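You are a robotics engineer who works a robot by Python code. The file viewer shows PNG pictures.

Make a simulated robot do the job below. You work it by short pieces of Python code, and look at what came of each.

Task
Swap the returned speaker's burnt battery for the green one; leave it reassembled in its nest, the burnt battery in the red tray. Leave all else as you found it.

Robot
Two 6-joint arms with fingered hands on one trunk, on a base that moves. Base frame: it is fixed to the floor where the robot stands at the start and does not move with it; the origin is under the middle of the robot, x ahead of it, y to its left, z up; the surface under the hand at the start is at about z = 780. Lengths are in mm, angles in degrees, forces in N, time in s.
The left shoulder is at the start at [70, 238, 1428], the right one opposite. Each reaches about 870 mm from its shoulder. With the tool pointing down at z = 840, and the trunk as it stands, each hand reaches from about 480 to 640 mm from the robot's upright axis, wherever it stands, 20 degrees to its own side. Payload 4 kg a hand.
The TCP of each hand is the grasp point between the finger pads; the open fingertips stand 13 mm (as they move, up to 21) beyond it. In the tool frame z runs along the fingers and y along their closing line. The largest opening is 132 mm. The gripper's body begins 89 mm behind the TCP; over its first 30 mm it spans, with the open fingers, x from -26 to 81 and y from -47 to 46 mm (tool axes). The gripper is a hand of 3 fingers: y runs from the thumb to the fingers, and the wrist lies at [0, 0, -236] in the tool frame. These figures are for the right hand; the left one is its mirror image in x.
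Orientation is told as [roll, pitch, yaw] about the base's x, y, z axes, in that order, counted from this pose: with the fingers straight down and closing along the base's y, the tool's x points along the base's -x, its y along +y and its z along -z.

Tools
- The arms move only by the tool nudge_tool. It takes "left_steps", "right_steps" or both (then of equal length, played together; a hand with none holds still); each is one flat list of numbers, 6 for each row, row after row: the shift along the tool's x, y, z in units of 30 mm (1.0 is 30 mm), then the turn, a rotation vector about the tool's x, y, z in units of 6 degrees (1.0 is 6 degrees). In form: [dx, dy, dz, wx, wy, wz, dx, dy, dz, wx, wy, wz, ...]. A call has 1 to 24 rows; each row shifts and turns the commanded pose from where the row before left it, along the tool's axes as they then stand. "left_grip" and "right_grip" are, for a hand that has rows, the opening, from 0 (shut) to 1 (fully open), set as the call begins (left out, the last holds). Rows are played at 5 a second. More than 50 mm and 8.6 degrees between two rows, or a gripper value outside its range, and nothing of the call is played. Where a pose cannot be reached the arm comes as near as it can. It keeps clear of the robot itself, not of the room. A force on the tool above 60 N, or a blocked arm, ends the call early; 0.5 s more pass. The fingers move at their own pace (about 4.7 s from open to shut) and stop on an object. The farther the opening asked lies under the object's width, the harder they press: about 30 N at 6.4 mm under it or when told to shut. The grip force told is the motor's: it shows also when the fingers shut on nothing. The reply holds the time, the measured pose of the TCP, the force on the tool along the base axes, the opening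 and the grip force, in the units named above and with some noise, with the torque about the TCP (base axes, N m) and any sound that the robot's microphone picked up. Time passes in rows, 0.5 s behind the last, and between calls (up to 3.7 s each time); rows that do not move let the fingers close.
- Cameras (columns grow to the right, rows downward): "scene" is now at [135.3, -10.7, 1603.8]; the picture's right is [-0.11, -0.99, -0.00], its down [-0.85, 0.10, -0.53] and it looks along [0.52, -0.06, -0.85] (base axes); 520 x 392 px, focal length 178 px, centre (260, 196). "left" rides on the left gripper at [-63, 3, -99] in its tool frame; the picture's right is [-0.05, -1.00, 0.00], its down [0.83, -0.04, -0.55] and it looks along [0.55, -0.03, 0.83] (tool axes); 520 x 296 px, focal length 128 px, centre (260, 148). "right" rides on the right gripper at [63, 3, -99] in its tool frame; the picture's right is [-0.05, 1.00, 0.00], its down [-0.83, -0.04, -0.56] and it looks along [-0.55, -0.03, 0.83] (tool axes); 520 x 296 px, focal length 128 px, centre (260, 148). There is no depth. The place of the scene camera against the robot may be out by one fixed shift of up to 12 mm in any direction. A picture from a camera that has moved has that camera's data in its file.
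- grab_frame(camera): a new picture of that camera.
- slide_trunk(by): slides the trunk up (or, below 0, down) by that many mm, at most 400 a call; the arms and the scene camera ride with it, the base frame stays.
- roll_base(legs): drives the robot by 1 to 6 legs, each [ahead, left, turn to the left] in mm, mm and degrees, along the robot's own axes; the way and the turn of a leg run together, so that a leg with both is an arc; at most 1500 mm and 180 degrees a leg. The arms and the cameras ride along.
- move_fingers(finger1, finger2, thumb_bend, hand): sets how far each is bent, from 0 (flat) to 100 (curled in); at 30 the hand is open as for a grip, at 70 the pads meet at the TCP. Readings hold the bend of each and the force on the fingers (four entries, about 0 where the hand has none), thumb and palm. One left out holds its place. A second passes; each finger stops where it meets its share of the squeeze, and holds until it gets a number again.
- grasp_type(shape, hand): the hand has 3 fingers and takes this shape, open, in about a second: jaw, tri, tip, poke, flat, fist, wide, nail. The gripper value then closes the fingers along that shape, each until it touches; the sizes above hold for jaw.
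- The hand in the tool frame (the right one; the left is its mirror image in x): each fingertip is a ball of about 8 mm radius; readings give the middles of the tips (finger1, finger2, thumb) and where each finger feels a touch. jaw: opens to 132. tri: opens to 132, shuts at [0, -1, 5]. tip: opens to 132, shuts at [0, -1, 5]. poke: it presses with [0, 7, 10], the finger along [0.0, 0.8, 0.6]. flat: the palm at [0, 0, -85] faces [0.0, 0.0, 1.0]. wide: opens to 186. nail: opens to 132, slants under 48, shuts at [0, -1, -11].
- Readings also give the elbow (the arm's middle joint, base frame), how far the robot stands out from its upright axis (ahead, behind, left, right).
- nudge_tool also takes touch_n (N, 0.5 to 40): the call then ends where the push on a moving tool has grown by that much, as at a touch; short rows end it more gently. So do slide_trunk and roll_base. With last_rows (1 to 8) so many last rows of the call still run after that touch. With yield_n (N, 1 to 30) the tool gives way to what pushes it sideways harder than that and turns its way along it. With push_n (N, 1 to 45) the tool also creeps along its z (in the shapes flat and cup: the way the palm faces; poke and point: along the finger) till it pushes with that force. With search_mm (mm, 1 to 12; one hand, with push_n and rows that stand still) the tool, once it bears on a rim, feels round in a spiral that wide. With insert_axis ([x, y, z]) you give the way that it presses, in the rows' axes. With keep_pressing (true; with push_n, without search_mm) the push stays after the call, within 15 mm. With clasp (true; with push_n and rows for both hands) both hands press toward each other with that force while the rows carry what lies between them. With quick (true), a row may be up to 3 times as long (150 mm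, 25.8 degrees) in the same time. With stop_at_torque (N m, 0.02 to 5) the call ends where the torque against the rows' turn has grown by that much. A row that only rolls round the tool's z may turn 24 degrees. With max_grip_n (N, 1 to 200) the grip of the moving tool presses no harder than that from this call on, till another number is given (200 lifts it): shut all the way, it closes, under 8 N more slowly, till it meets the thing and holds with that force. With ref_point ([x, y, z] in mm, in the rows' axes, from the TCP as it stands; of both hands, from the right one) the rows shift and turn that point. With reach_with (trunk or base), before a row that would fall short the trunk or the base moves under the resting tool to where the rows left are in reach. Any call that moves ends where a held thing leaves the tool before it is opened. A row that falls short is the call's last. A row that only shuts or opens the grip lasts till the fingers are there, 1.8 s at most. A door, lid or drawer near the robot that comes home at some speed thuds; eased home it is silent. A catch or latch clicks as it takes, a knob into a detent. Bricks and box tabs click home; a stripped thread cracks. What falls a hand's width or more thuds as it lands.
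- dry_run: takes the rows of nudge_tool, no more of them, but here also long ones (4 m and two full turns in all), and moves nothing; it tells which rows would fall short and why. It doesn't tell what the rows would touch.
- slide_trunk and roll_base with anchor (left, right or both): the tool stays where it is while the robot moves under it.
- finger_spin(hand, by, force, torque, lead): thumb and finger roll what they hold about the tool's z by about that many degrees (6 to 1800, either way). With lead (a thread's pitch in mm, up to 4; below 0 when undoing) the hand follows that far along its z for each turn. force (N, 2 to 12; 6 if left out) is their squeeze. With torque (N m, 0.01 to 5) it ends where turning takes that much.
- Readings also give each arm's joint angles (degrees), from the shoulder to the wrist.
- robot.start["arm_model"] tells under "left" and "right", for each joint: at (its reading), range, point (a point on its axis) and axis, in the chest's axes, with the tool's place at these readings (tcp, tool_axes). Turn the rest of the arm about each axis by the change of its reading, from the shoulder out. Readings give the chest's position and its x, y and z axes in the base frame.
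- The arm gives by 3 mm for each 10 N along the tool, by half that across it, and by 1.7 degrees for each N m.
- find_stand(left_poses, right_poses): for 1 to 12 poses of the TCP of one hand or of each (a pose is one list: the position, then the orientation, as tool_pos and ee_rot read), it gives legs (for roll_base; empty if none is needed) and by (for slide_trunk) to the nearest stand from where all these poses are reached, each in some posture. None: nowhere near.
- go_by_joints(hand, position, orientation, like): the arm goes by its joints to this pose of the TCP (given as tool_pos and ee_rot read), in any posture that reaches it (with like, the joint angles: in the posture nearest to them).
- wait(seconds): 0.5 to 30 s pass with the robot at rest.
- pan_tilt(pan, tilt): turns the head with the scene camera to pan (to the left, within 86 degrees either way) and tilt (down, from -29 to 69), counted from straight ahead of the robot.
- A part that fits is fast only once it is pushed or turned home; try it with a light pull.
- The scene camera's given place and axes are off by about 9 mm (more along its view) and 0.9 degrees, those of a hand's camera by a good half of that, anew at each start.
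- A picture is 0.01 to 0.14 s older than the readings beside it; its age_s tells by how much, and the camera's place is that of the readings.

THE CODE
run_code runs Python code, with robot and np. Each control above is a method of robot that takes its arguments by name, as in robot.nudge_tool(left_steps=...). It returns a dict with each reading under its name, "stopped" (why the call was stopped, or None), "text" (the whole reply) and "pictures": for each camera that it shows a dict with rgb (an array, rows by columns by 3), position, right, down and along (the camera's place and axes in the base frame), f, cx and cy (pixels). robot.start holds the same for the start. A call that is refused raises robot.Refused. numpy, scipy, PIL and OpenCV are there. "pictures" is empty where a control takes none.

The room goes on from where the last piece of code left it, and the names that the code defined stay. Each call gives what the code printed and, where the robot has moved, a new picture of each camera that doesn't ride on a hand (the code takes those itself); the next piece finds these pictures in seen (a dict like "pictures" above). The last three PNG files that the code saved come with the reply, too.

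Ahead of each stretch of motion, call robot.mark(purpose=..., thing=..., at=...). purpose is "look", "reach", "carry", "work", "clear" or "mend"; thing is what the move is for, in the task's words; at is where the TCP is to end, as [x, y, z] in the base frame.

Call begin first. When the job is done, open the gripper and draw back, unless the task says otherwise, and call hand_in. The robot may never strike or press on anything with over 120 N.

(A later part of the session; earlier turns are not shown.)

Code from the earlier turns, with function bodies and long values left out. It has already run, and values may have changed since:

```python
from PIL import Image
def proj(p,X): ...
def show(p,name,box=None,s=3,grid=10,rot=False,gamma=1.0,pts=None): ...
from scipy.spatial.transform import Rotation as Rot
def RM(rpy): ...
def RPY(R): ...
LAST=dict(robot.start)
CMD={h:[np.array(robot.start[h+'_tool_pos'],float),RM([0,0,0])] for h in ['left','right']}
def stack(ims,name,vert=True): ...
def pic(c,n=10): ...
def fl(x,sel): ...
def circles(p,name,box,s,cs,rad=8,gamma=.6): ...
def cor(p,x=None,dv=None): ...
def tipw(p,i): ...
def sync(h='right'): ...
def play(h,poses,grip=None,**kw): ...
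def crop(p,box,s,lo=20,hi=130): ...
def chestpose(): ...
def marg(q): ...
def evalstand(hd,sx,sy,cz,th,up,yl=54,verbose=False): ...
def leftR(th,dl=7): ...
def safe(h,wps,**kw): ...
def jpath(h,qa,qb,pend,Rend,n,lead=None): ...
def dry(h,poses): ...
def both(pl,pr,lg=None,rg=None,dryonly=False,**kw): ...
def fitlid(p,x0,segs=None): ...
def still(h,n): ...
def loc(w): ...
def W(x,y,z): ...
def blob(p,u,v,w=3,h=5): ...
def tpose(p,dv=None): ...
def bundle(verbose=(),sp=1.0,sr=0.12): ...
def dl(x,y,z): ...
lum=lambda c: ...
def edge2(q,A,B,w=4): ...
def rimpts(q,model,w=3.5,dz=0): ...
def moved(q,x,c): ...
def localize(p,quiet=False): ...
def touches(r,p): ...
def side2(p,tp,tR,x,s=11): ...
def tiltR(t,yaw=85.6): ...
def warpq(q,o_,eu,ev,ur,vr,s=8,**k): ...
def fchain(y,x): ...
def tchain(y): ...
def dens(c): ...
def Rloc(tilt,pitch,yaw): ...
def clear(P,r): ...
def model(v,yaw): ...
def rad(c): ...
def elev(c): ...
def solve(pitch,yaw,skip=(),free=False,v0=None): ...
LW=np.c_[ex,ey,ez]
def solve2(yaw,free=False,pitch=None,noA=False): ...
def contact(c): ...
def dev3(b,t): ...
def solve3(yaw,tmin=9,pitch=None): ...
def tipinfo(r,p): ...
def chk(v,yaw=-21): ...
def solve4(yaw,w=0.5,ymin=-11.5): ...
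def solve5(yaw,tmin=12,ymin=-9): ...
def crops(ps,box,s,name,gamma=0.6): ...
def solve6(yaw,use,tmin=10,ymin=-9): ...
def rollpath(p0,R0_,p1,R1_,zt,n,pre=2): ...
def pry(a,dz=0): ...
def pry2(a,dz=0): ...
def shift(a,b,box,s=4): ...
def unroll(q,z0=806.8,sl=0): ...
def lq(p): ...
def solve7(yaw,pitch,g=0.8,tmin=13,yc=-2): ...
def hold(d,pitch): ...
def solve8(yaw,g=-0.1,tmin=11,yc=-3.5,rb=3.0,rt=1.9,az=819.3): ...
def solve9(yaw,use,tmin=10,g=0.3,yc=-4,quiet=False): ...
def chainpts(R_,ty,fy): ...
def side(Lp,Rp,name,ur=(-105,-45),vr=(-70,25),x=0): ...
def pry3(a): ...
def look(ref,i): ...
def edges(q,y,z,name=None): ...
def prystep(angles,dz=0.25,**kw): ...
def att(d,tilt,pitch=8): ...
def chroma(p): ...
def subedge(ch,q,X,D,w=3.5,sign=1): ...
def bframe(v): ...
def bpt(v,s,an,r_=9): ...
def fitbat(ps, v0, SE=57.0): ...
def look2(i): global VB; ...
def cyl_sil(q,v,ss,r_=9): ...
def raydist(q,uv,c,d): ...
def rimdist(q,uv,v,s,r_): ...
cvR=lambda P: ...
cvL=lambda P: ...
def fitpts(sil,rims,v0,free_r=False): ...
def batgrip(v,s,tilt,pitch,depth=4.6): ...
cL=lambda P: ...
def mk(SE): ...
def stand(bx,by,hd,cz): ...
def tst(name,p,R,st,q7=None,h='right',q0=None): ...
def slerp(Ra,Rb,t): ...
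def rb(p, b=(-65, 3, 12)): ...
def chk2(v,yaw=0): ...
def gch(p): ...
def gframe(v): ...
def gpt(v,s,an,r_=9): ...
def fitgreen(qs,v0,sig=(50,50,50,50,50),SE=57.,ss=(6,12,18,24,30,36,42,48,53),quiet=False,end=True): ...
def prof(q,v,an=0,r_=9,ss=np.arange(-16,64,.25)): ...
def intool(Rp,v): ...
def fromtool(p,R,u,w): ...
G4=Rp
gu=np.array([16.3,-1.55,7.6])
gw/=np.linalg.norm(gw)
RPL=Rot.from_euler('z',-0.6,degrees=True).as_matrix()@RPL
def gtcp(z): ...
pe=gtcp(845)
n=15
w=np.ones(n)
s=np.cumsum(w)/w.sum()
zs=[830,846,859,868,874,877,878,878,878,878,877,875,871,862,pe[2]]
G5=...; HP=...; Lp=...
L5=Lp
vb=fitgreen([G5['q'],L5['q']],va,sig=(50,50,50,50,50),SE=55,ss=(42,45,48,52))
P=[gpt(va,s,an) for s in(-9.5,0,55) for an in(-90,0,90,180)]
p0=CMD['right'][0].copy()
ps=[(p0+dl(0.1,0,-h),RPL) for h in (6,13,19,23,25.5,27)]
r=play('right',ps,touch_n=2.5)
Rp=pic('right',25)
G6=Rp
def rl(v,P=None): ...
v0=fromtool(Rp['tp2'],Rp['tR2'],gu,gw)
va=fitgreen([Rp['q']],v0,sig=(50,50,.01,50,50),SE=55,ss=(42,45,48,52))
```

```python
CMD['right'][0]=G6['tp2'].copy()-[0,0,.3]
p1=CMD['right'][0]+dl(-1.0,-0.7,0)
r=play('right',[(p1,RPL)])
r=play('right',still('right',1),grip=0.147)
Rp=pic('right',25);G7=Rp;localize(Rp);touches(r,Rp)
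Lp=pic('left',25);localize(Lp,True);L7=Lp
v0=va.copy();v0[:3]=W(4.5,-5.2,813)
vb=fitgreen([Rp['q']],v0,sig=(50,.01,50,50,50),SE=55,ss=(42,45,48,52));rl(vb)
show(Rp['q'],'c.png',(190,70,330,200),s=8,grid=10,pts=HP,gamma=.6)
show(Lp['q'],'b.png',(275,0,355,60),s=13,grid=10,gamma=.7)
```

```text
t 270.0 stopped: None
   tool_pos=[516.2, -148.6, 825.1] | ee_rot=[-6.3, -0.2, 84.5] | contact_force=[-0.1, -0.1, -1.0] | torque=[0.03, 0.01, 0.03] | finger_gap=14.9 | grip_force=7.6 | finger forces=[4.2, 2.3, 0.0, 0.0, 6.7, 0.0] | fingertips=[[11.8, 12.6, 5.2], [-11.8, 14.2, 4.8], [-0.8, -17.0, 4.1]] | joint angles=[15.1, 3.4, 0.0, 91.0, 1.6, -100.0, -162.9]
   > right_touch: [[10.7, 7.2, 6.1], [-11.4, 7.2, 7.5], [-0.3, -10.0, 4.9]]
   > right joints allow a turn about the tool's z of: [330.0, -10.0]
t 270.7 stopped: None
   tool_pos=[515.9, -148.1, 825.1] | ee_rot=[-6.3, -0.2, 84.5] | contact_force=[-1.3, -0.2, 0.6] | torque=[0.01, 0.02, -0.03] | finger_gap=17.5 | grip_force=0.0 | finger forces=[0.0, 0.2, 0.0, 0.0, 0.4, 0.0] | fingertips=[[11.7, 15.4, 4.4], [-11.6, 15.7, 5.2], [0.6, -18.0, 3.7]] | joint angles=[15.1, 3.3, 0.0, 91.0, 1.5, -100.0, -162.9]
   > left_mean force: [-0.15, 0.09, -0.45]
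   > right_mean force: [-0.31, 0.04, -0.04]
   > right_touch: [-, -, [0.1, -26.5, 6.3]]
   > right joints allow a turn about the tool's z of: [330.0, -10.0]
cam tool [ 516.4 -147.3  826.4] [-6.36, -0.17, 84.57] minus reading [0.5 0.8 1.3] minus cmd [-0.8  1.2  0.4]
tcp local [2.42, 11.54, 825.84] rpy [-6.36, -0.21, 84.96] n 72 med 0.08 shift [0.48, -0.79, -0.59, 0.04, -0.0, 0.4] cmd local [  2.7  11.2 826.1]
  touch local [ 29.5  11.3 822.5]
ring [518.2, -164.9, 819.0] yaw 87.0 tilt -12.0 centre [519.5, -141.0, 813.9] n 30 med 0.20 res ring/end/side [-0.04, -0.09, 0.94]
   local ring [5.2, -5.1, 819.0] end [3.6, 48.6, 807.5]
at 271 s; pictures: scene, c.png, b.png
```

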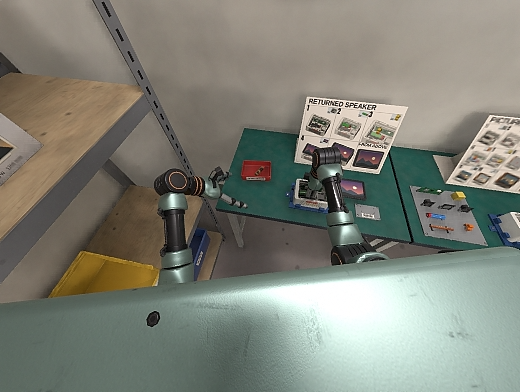

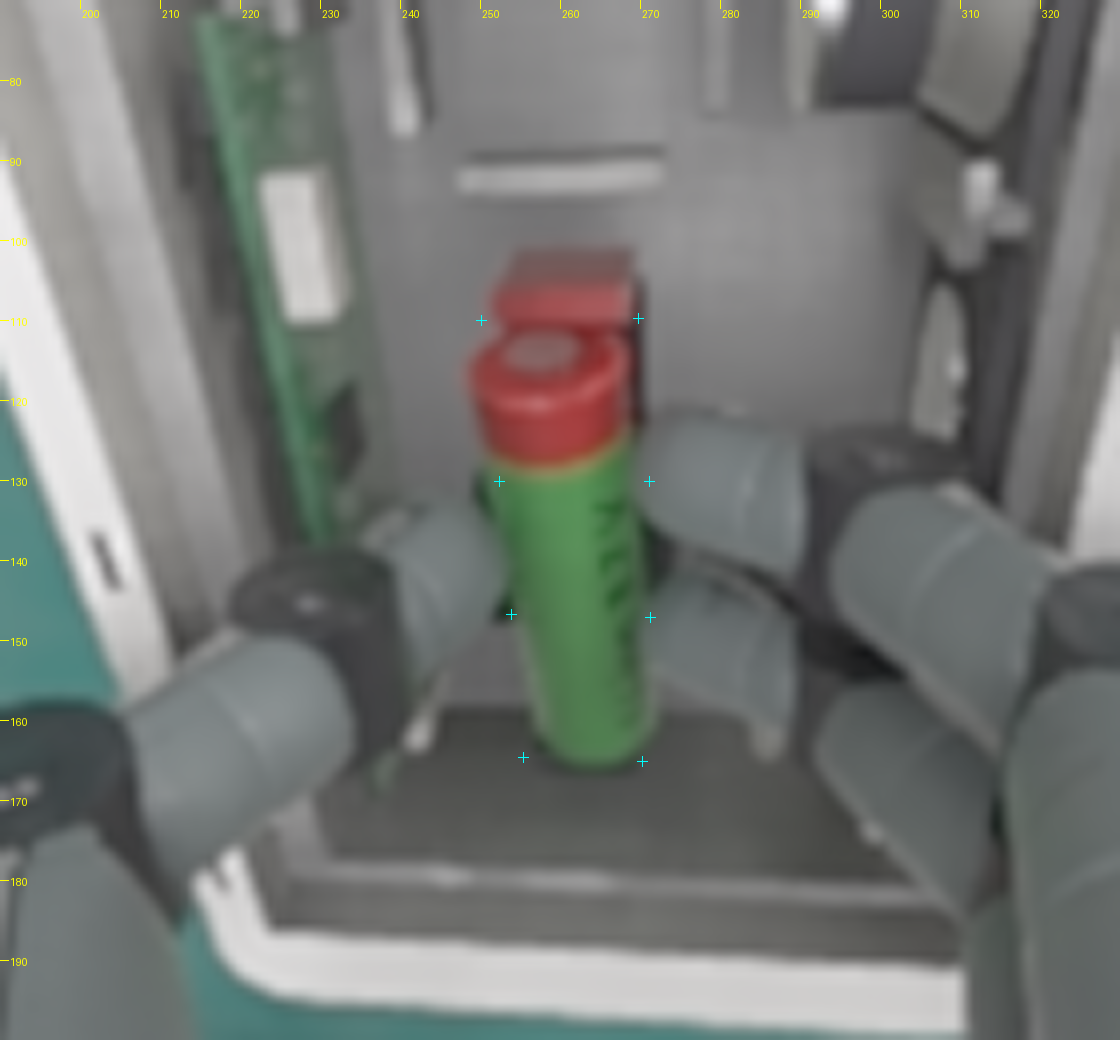

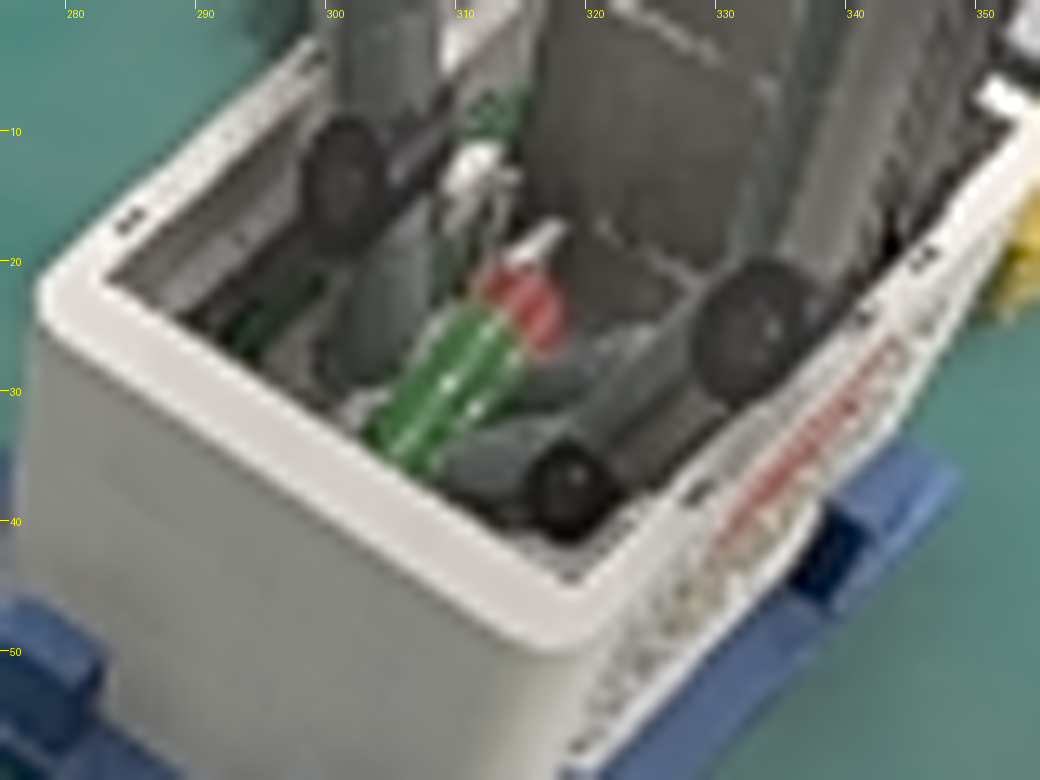

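```python
robot.mark(purpose='work',thing='green battery',at=W(4,14,828).tolist())
p0=CMD['right'][0].copy()
r=play('right',[(p0+dl(-0.3,0,h),RPL) for h in (3,9,14)])
Rp=pic('right',25);G8=Rp;localize(Rp);touches(r,Rp)
Lp=pic('left',25);localize(Lp,True);L8=Lp
vc=fitgreen([Rp['q']],vb,sig=(50,.01,50,50,50),SE=55,ss=(42,45,48,52));rl(vc)
vd=fitgreen([Rp['q'],Lp['q']],vc,sig=(50,50,50,50,50),SE=55,ss=(5,45,48,52));rl(vd)
show(Rp['q'],'c.png',(190,70,330,200),s=8,grid=10,pts=HP,gamma=.6)
show(Lp['q'],'b.png',(275,0,355,60),s=13,grid=10,gamma=.7)
```

```text
t 271.7 stopped: None
   tool_pos=[514.7, -148.5, 841.3] | ee_rot=[-6.3, -0.2, 84.5] | contact_force=[0.7, -0.6, 0.4] | torque=[0.02, 0.02, 0.0] | finger_gap=20.0 | grip_force=0.0 | finger forces=[0.1, 0.0, 0.0, 0.0, 0.0, 0.0] | fingertips=[[12.1, 17.2, 5.0], [-12.3, 17.3, 5.1], [0.1, -18.9, 4.0]] | joint angles=[15.6, 3.5, 0.0, 93.0, 1.7, -102.6, -162.9]
   > right joints allow a turn about the tool's z of: [330.0, -10.0]
cam tool [ 516.8 -147.1  841.3] [-6.4, -0.09, 84.57] minus reading [2.1 1.4 0. ] minus cmd [-0.   1.4  1.3]
tcp local [2.0, 11.01, 840.22] rpy [-6.39, -0.23, 85.0] n 80 med 0.09 shift [-0.44, -1.54, -1.12, 0.14, -0.0, 0.43] cmd local [  2.4  11.2 840.1]
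ring [518.7, -164.9, 819.0] yaw 87.2 tilt -11.4 centre [519.8, -141.0, 814.2] n 30 med 0.12 res ring/end/side [-0.03, -0.06, 0.98]
   local ring [5.6, -5.1, 819.0] end [3.8, 48.8, 808.1]
ring [518.7, -164.5, 818.2] yaw 88.1 tilt -11.2 centre [519.5, -140.5, 813.4] n 40 med 0.11 res ring/end/side [0.07, -0.03, 0.53]
   local ring [5.6, -4.7, 818.2] end [2.9, 49.2, 807.5]
at 272 s; pictures: scene, c.png, b.png
```

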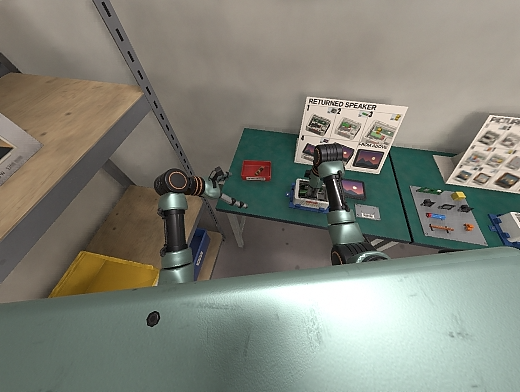

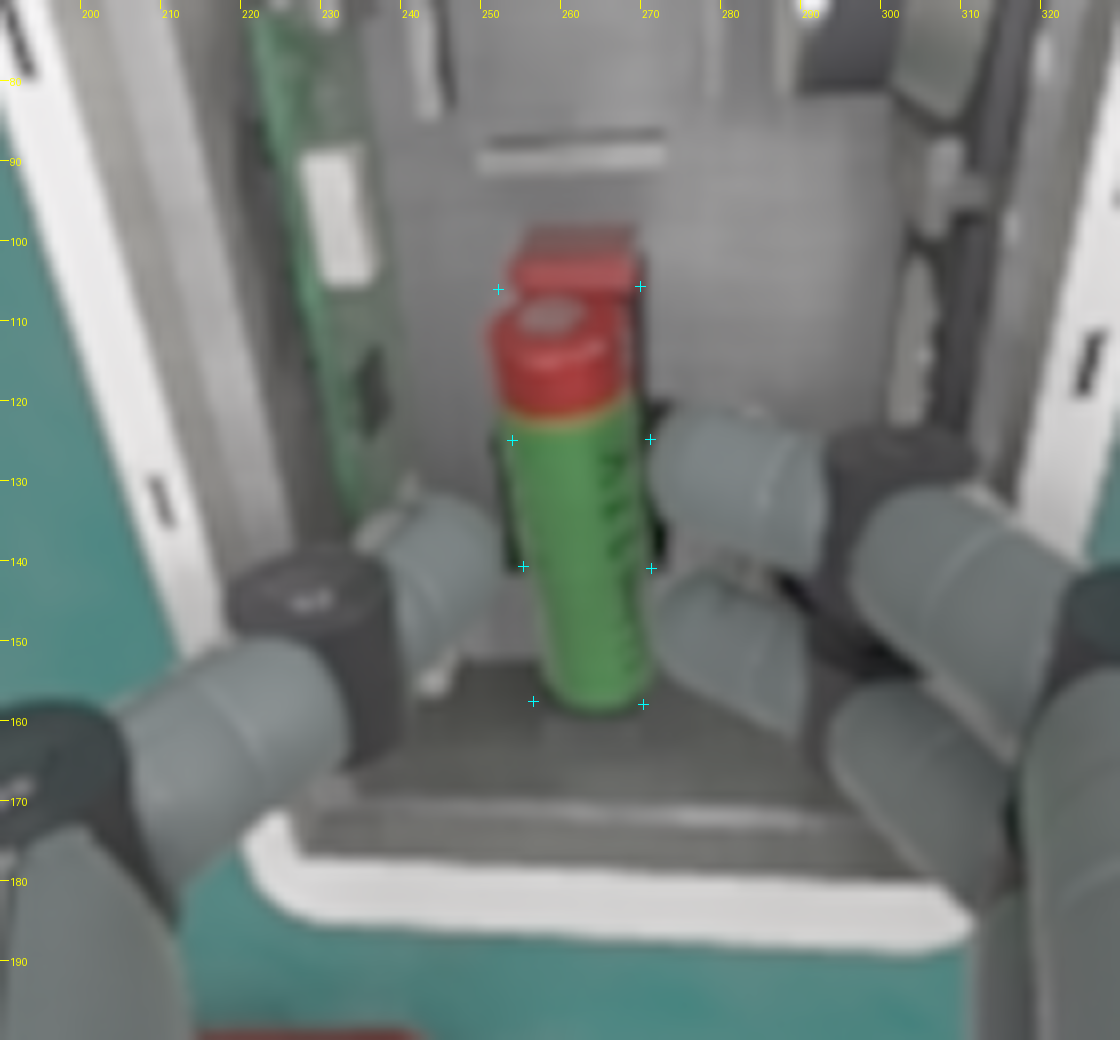

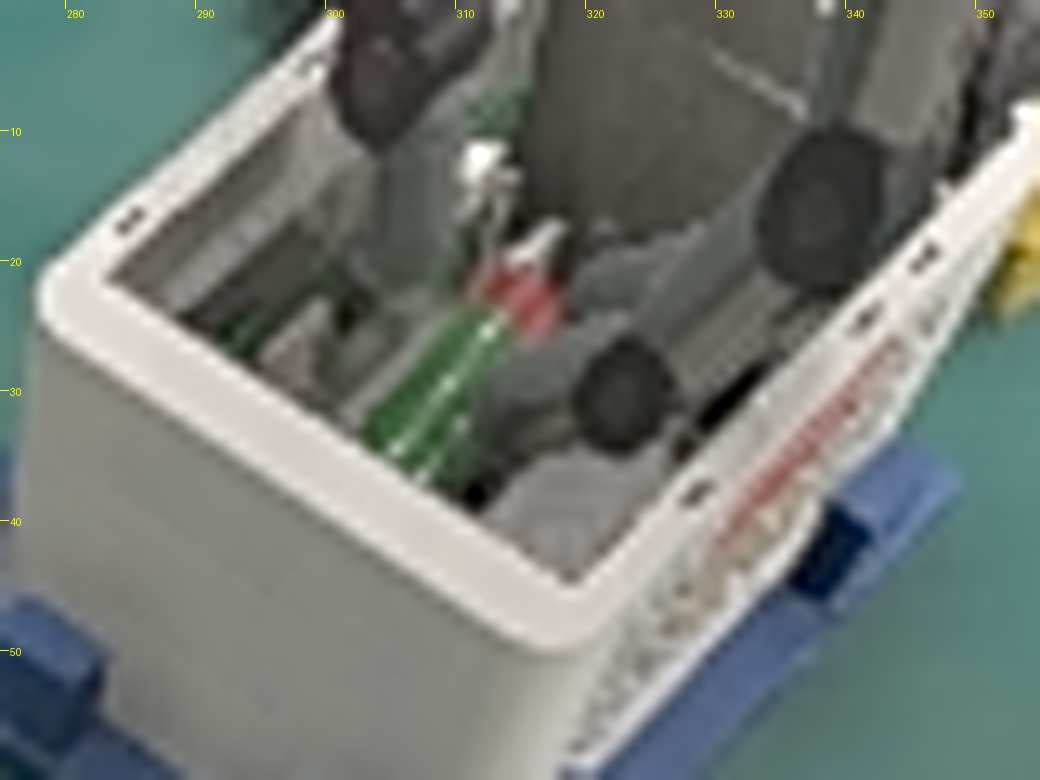

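```python
CMD['right'][0]=G8['tp2'].copy()
ps=[(W(*p),RPL) for p in [(3,12,843),(7,13.5,844),(11.3,14.5,843.5)]]
r=play('right',ps,grip=0.0,max_grip_n=35)
ps=[(W(11.3,14.5,z),RPL) for z in (841,838,835,832,829,826)]
r=play('right',ps,touch_n=9)
def look(v,fix=True):
    global Rp,Lp
    Rp=pic('right',25);localize(Rp);touches(LAST,Rp)
    v=fitgreen([Rp['q']],v,sig=(50,.01,50,50,50),SE=55,ss=(48,52));rl(v)
    Lp=pic('left',20);localize(Lp,True)
    show(Rp['q'],'c.png',(190,70,330,200),s=8,grid=10,pts=HP,gamma=.6);show(Lp['q'],'b.png',(265,0,365,90),s=10,grid=10,gamma=.7);return v
ve=look(vc);G9=Rp
```

```text
t 272.8 stopped: None
   tool_pos=[526.3, -145.2, 844.4] | ee_rot=[-6.3, -0.2, 84.5] | contact_force=[-0.3, 0.0, -0.3] | torque=[-0.01, 0.0, 0.04] | finger_gap=0.0 | grip_force=0.1 | finger forces=[0.0, 0.1, 0.0, 0.0, 0.0, 0.0] | fingertips=[[12.0, 8.4, 5.6], [-12.0, 6.1, 4.8], [0.1, -6.7, 4.3]] | joint angles=[17.4, 3.2, 0.0, 91.1, 1.4, -102.4, -163.0]
   > right joints allow a turn about the tool's z of: [330.0, -10.0]
t 274.5 stopped: stopped in row 6 (right hand): the force on the tool changed by as much as was asked; the commanded pose now lies on the row's line, as far along as the tool got
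   tool_pos=[526.9, -146.4, 835.8] | ee_rot=[-6.5, 0.1, 84.6] | contact_force=[0.2, -0.2, 2.5] | torque=[-0.04, 0.01, -0.02] | finger_gap=0.0 | grip_force=3.1 | finger forces=[5.3, 0.0, 0.1, 0.1, 0.0, 0.0] | fingertips=[[11.7, 3.7, 3.6], [-11.7, 3.5, 4.8], [0.4, -4.2, 3.0]] | joint angles=[17.2, 3.0, 0.0, 90.0, 0.9, -100.9, -163.1]
   > right_touch: [[12.5, 3.0, 7.8], -, -]
   > right joints allow a turn about the tool's z of: [330.0, -10.0]
   > stopped in row 6 (right hand): the force on the tool changed by as much as was asked; the commanded pose now lies on the row's line, as far along as the tool got
sync [ 526.9 -144.9  836.5] [-6.81, 0.12, 84.58]
cam tool [ 526.9 -144.9  836.5] [-6.81, 0.12, 84.58] minus reading [-0.   1.5  0.7] minus cmd [-0. -0. -0.]
tcp local [12.66, 14.82, 836.04] rpy [-6.8, 0.0, 84.98] n 71 med 0.07 shift [0.46, -0.79, -0.47, 0.12, 0.0, 0.4] cmd local [ 12.1  15.6 836.5]
  touch local [ 10.5   2.3 827.9]
ring [519.1, -164.9, 810.8] yaw 85.9 tilt -39.3 centre [520.4, -146.0, 795.3] n 13 med 0.23 res ring/end/side [-0.05, 0.0, 0.0]
   local ring [6.0, -5.1, 810.8] end [5.5, 37.5, 775.9]
at 275 s; pictures: scene, c.png, b.png
```

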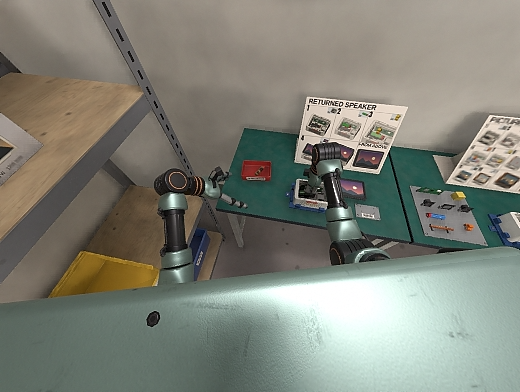

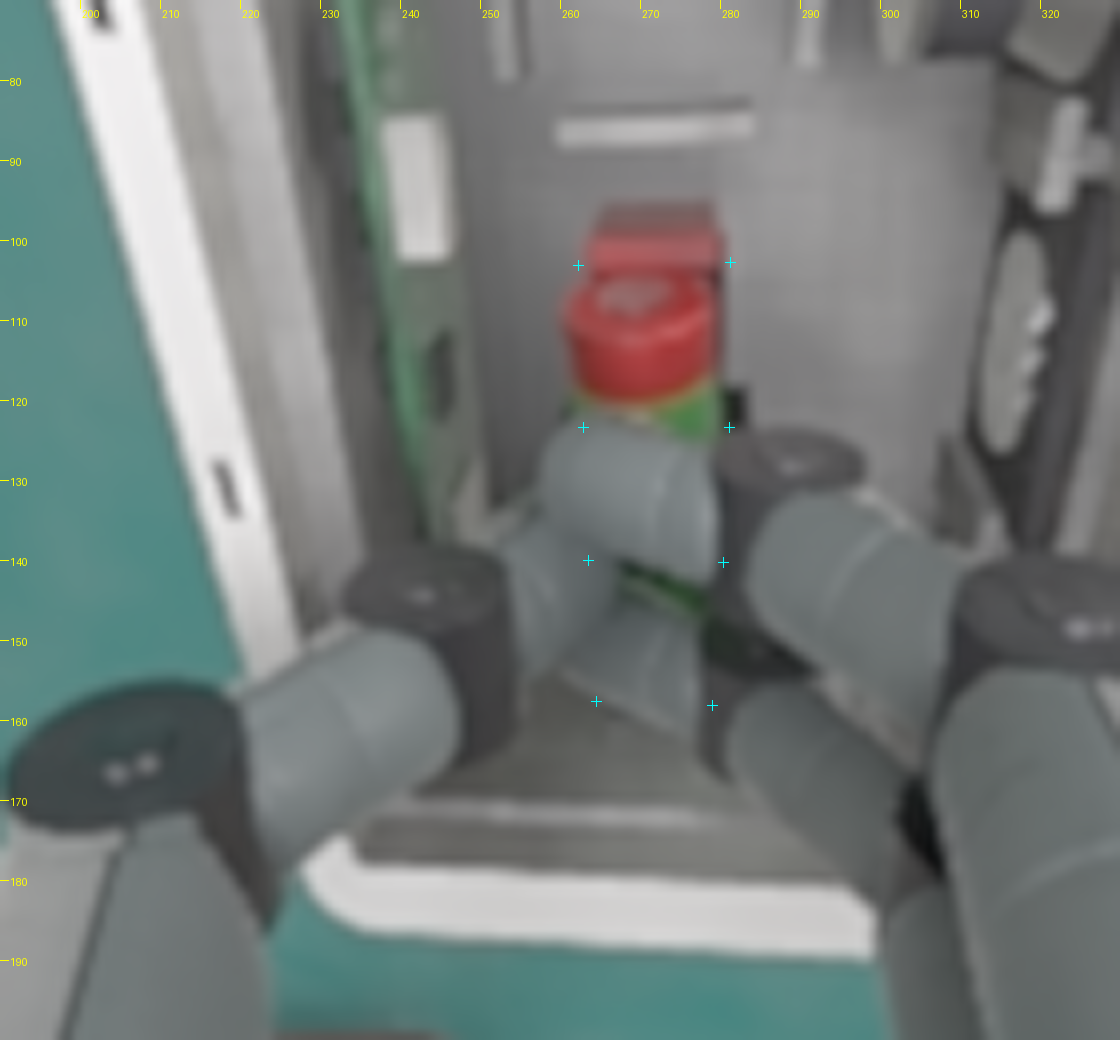

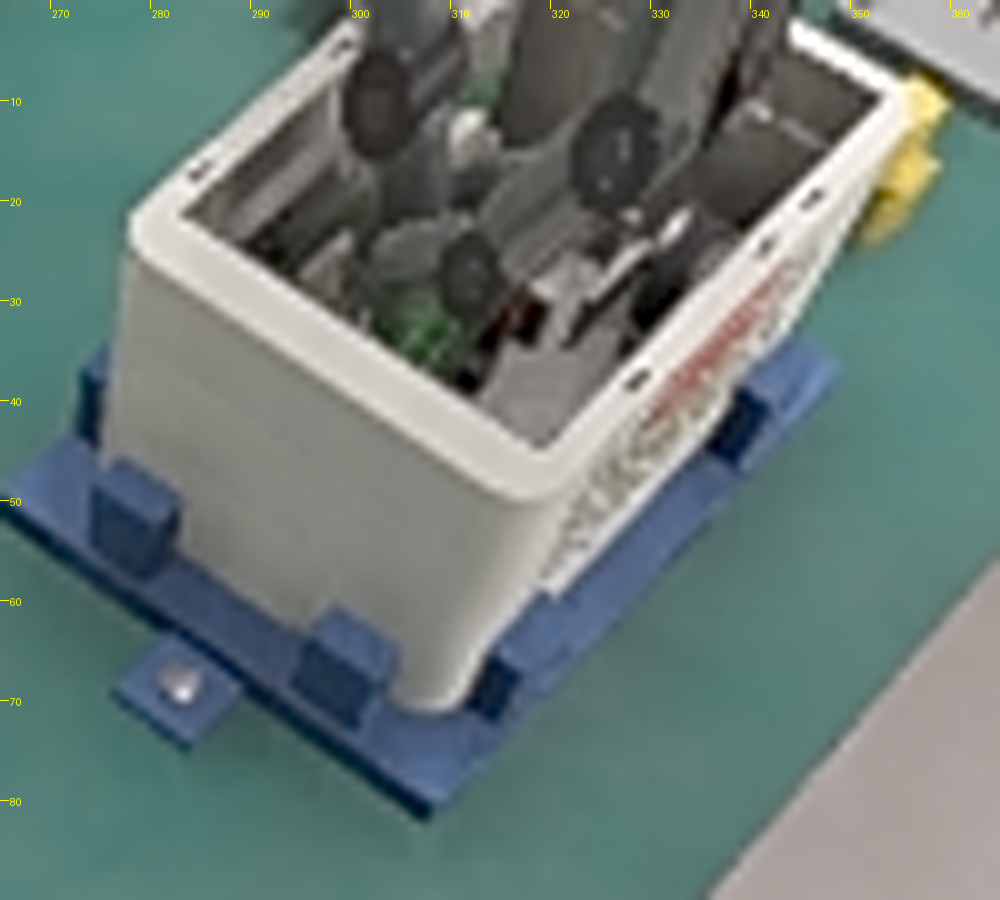

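```python
def vfrom(end,rx,tilt):
    e=W(*end);t=np.radians(tilt);hx=rx-end[0];hy=np.sqrt((55*np.cos(t))**2-hx**2);c=e+dl(hx,-hy,55*np.sin(t));d=(e-c)/55
    return np.r_[c,np.degrees(np.arctan2(d[1],d[0])),np.degrees(np.arcsin(d[2]))]
def outl(v): return [gpt(v,-9.5,an) for an in range(0,360,30)]+[gpt(v,0,an) for an in range(-90,91,30)]+[gpt(v,-10.3,0,0)]
ims=[]
for P,v in ((G6,va),(G8,vfrom((3.6,49,807.7),5.6,11.3)),(G9,vfrom((3.6,49,807.7),5.6,9.5))):
    u,w_=proj(P['q'],W(4.4,-12,818)).astype(int)
    show(P['q'],'t.png',(u-16,w_-18,u+16,w_+20),s=14,grid=5,pts=outl(v),gamma=.7);ims.append(Image.open('t.png').copy())
stack(ims,'a.png',False)
```

```text
at 275 s; pictures: t.png, a.png
```

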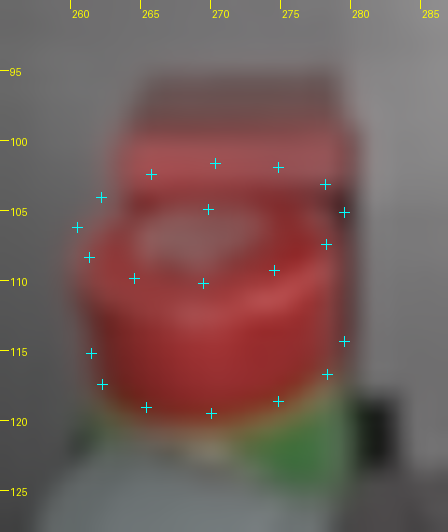

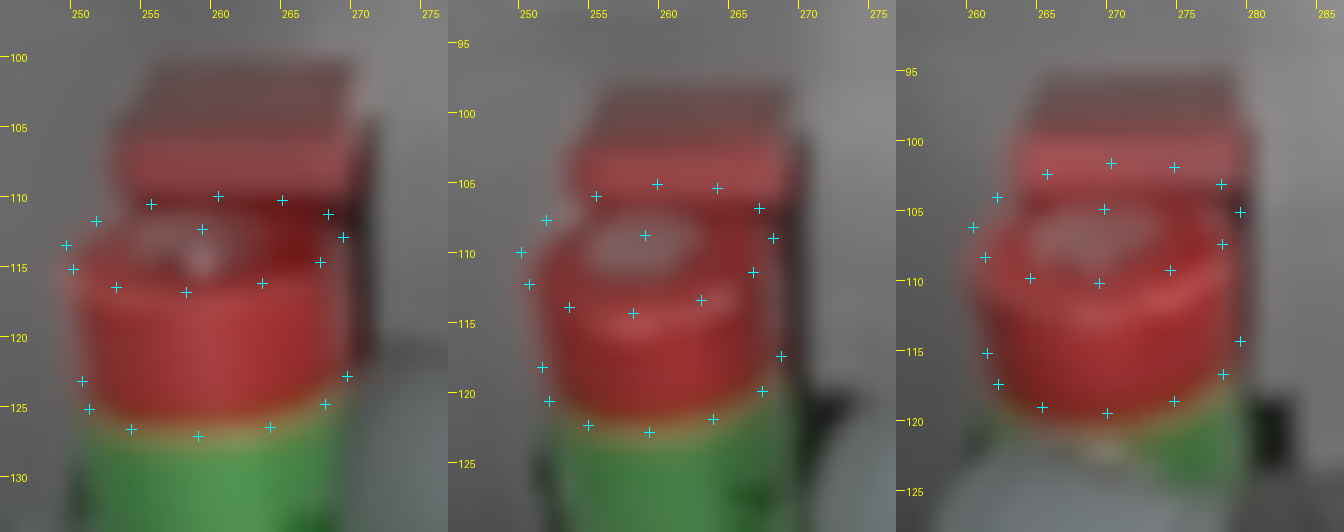

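```python
CMD['right'][0]=G9['tp2'].copy()-[0,0,1.2]
robot.mark(purpose='mend',thing='green battery',at=W(10,-29,838.5).tolist())
ps=[(W(*p),RPL) for p in [(12.5,13,841),(12,4,846),(11,-10,848),(10.3,-24,848),(10,-33,846),(10,-36,841),(10,-35.5,838.3)]]
r=play('right',ps)
Rp=pic('right',20);localize(Rp);G10=Rp;CMD['right'][0]=Rp['tp2'].copy()
print([np.round(loc(Rp['tp2']+Rp['tR2']@np.array(t)),1).tolist() for t in r['right_fingertips']])
Lp=pic('left',25);localize(Lp,True);L10=Lp
v8=vfrom((3.6,49,807.7),5.6,11.3)
show(Rp['q'],'c.png',(190,70,330,200),s=8,grid=10,pts=outl(v8),gamma=.6);show(Lp['q'],'b.png',(285,0,345,50),s=18,grid=10,gamma=.7)
```

```text
t 276.4 stopped: None
   tool_pos=[518.1, -196.6, 836.5] | ee_rot=[-5.8, 0.0, 84.5] | contact_force=[-0.5, 0.0, -0.4] | torque=[-0.07, -0.01, 0.0] | finger_gap=0.0 | grip_force=2.6 | finger forces=[0.0, 0.1, 0.0, 0.1, 0.1, 0.0] | fingertips=[[12.3, 5.9, 4.3], [-11.7, 3.9, 3.6], [-0.1, -4.0, 2.3]] | joint angles=[14.4, 11.5, 0.0, 93.0, 9.7, -101.5, -162.5]
   > right joints allow a turn about the tool's z of: [330.0, -10.0]
cam tool [ 518.5 -194.4  837.4] [-6.07, -0.01, 84.57] minus reading [0.4 2.2 0.9] minus cmd [-2.1  1.2 -0.9]
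tcp local [9.28, -36.27, 838.08] rpy [-6.02, -0.1, 84.99] n 59 med 0.08 shift [1.33, -1.86, 0.7, 0.1, 0.04, 0.42] cmd local [ 10.  -35.5 838.3]
[[3.8, -48.5, 833.2], [5.8, -24.5, 834.1], [13.5, -36.2, 836.2]]
at 276 s; pictures: scene, c.png, b.png
```

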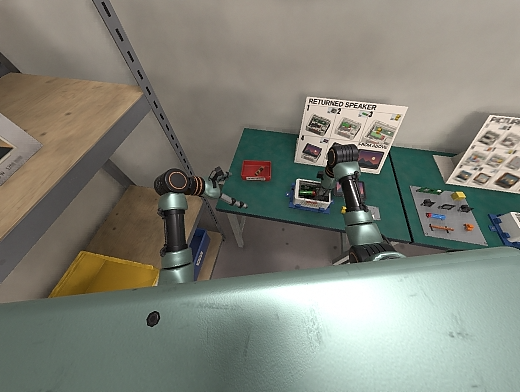

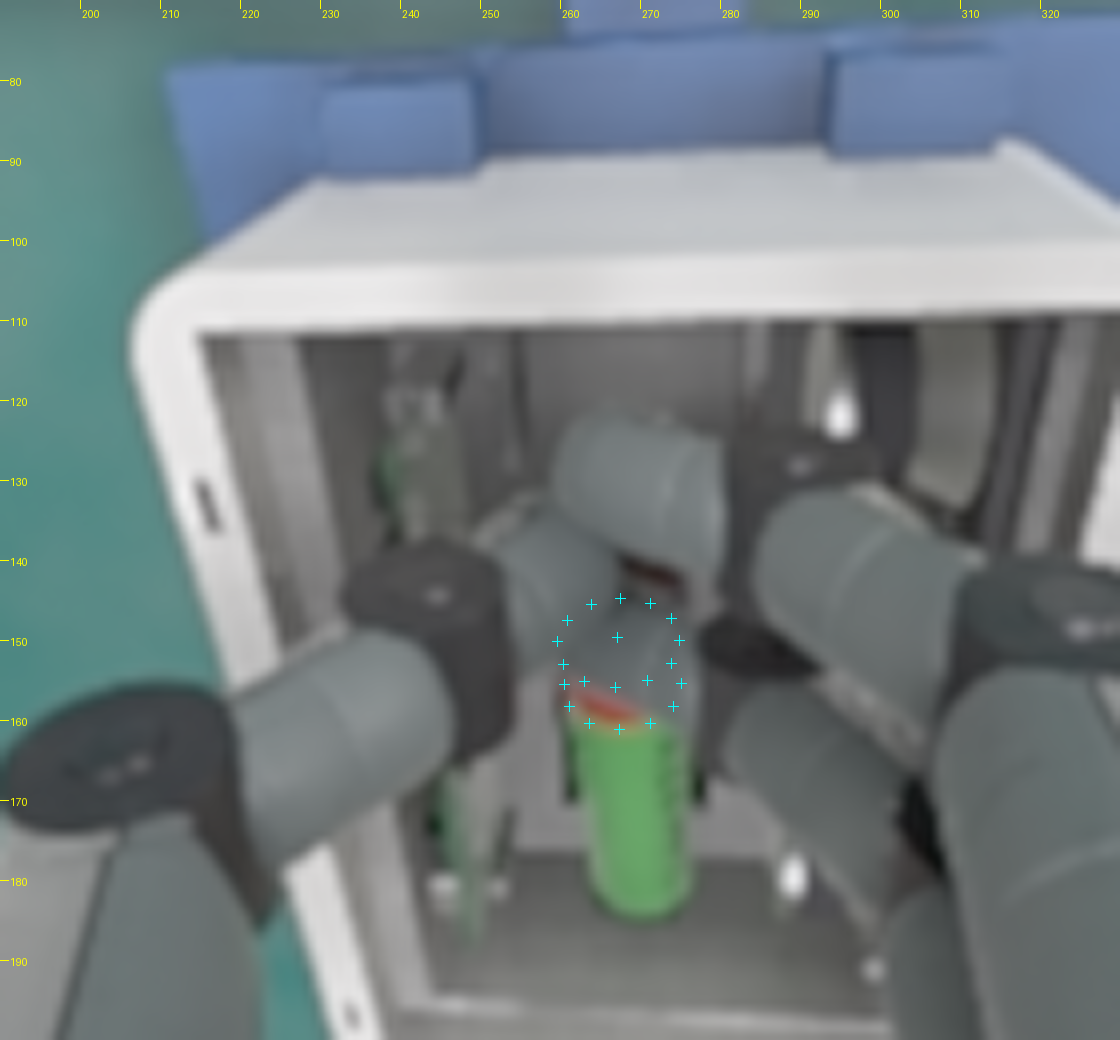

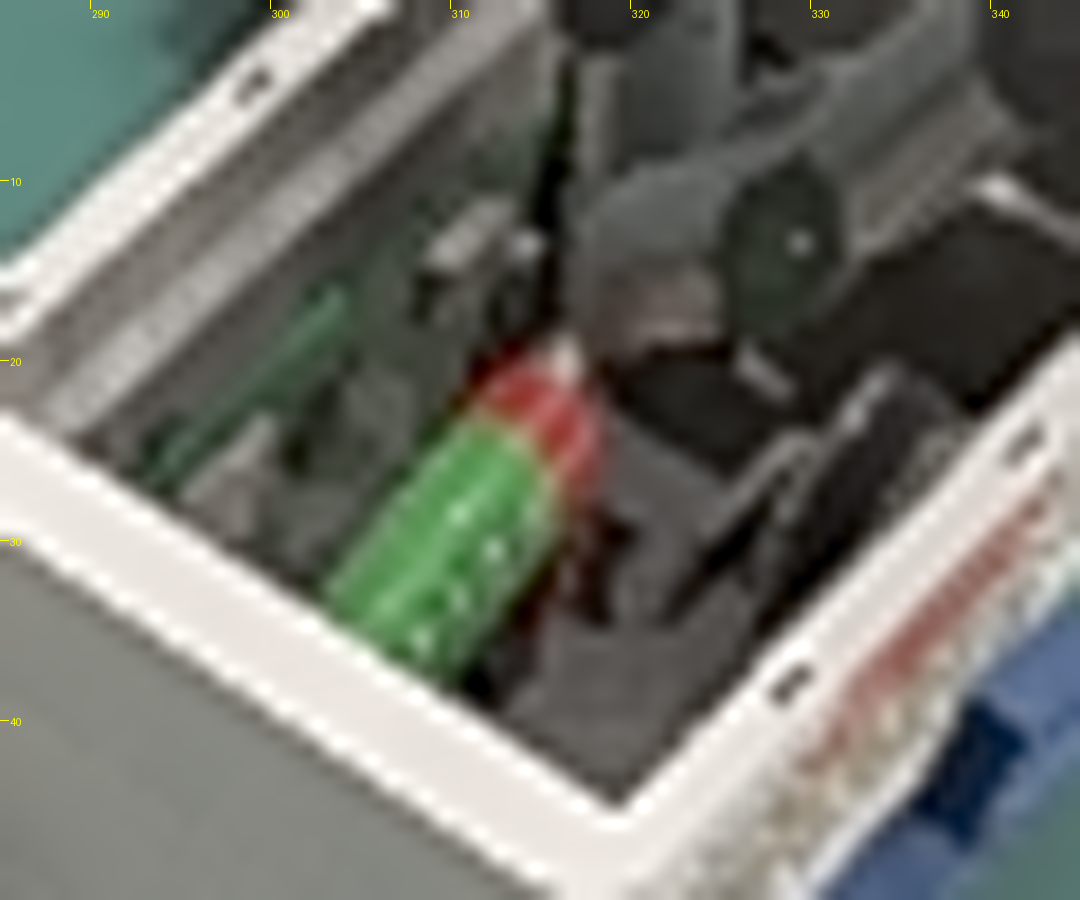

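```python
p0=CMD['right'][0].copy();PP0=p0.copy()
ps=[(p0+dl(0,y,z),RPL) for y,z in [(3,-1),(5,-1.5),(6.5,-2),(7.5,-2.7)]]
r=play('right',ps,touch_n=7)
def look2(v):
    global Rp,Lp
    Rp=pic('right',25);localize(Rp);touches(LAST,Rp)
    print('tips',[np.round(loc(Rp['tp2']+Rp['tR2']@np.array(t)),1).tolist() for t in LAST['right_fingertips']])
    Lp=pic('left',25);localize(Lp)
    show(Rp['q'],'c.png',(210,90,330,200),s=9,grid=10,pts=outl(v),gamma=.6);show(Lp['q'],'b.png',(285,0,345,50),s=18,grid=10,gamma=.7)
look2(v8)
```

```text
t 277.4 stopped: None
   tool_pos=[517.8, -189.0, 835.9] | ee_rot=[-5.9, 0.0, 84.5] | contact_force=[-1.0, -2.9, 2.2] | torque=[0.0, 0.02, 0.0] | finger_gap=0.0 | grip_force=2.9 | finger forces=[0.0, 5.6, 0.1, 0.0, 0.0, 0.0] | fingertips=[[12.3, 5.9, 4.3], [-12.7, 3.1, 4.5], [0.2, -3.7, 2.8]] | joint angles=[14.7, 10.1, 0.0, 92.6, 8.3, -101.5, -162.6]
   > right_touch: [-, [-12.3, 2.7, 7.0], -]
   > right joints allow a turn about the tool's z of: [330.0, -10.0]
cam tool [ 518.8 -188.9  835.9] [-6.2, -0.03, 84.49] minus reading [1.  0.1 0. ] minus cmd [-1.6 -0.1  0.6]
tcp local [8.41, -30.27, 836.21] rpy [-6.11, -0.09, 84.98] n 61 med 0.07 shift [0.64, -1.31, 0.28, 0.07, 0.09, 0.49] cmd local [  9.3 -28.8 835.4]
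  touch local [  6.5 -17.9 829. ]
tips [[2.9, -42.5, 831.3], [5.9, -17.6, 831.4], [12.4, -30.5, 833.8]]
tcp local [-111.49, 301.0, 924.27] rpy [2.4, -46.68, -56.57] n 67 med 0.23 shift [-1.69, -1.74, -0.76, 0.03, -0.02, 0.59] cmd local [-110.1  304.2  925.2]
at 277 s; pictures: scene, c.png, b.png
```

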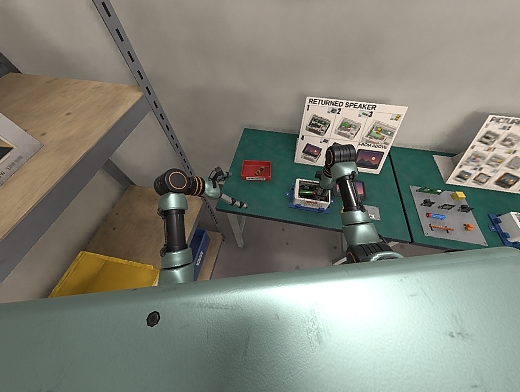

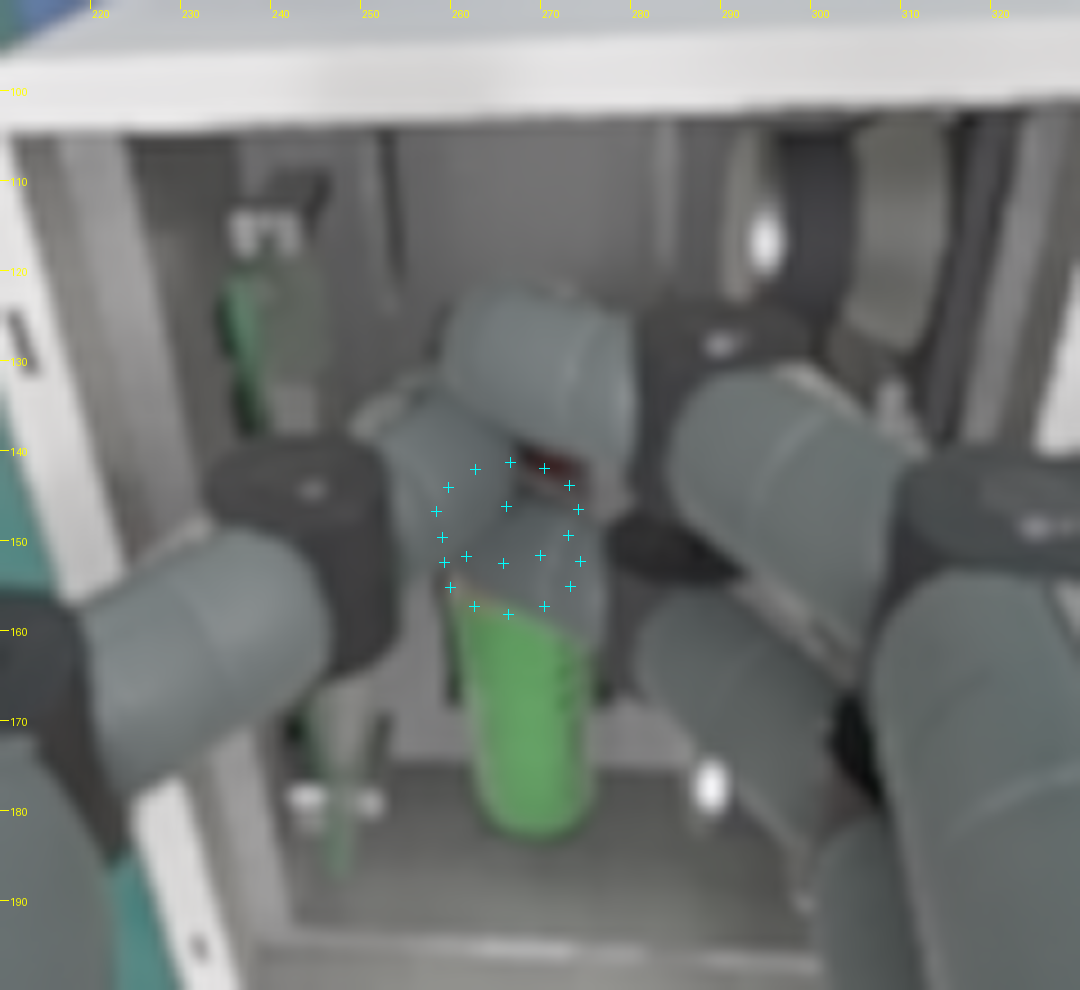

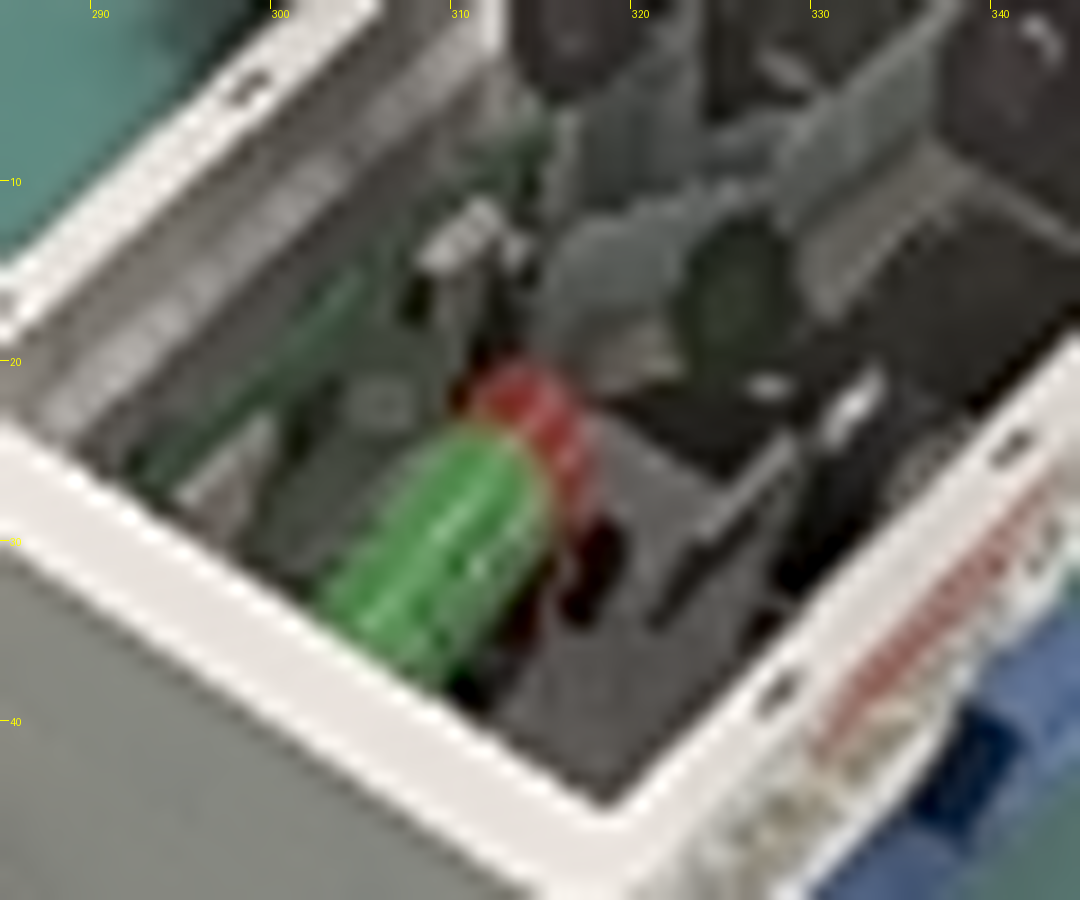

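```python
G11=Rp;L11=Lp
p0=CMD['right'][0].copy()
ps=[(p0+dl(0,y,z),RPL) for y,z in [(1.5,-1.5),(2.5,-3),(3,-4.5),(3,-6)]]
r=play('right',ps,touch_n=16)
look2(v8)
```

```text
t 278.8 stopped: None
   tool_pos=[518.7, -189.3, 834.8] | ee_rot=[-5.9, 0.0, 84.6] | contact_force=[-3.6, -7.1, 10.4] | torque=[0.17, 0.04, 0.04] | finger_gap=0.0 | grip_force=3.2 | finger forces=[0.0, 16.1, 0.1, 0.0, 0.0, 0.0] | fingertips=[[11.5, 4.4, 4.0], [-11.4, 1.7, 3.2], [-0.3, -4.6, 1.6]] | joint angles=[14.9, 10.0, 0.0, 91.9, 8.1, -101.0, -162.8]
   > right_touch: [-, [-15.7, 1.6, 6.5], -]
   > right joints allow a turn about the tool's z of: [330.0, -10.0]
cam tool [ 519.  -188.9  835. ] [-6.28, -0.02, 84.54] minus reading [0.3 0.4 0.2] minus cmd [-1.6 -3.   5.7]
tcp local [8.43, -30.19, 834.08] rpy [-6.26, -0.13, 85.01] n 61 med 0.06 shift [0.39, -1.32, -0.97, 0.11, 0.01, 0.47] cmd local [  9.3 -25.8 829.4]
  touch local [  7.6 -14.5 827.5]
tips [[4.4, -41.7, 829.6], [7.1, -18.8, 830.7], [13.2, -29.9, 833.0]]
tcp local [-112.29, 301.43, 926.42] rpy [2.57, -46.5, -56.86] n 66 med 0.23 shift [-2.43, -1.18, 0.73, 0.11, 0.01, 0.4] cmd local [-110.1  304.2  925.2]
at 279 s; pictures: scene, c.png, b.png
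```

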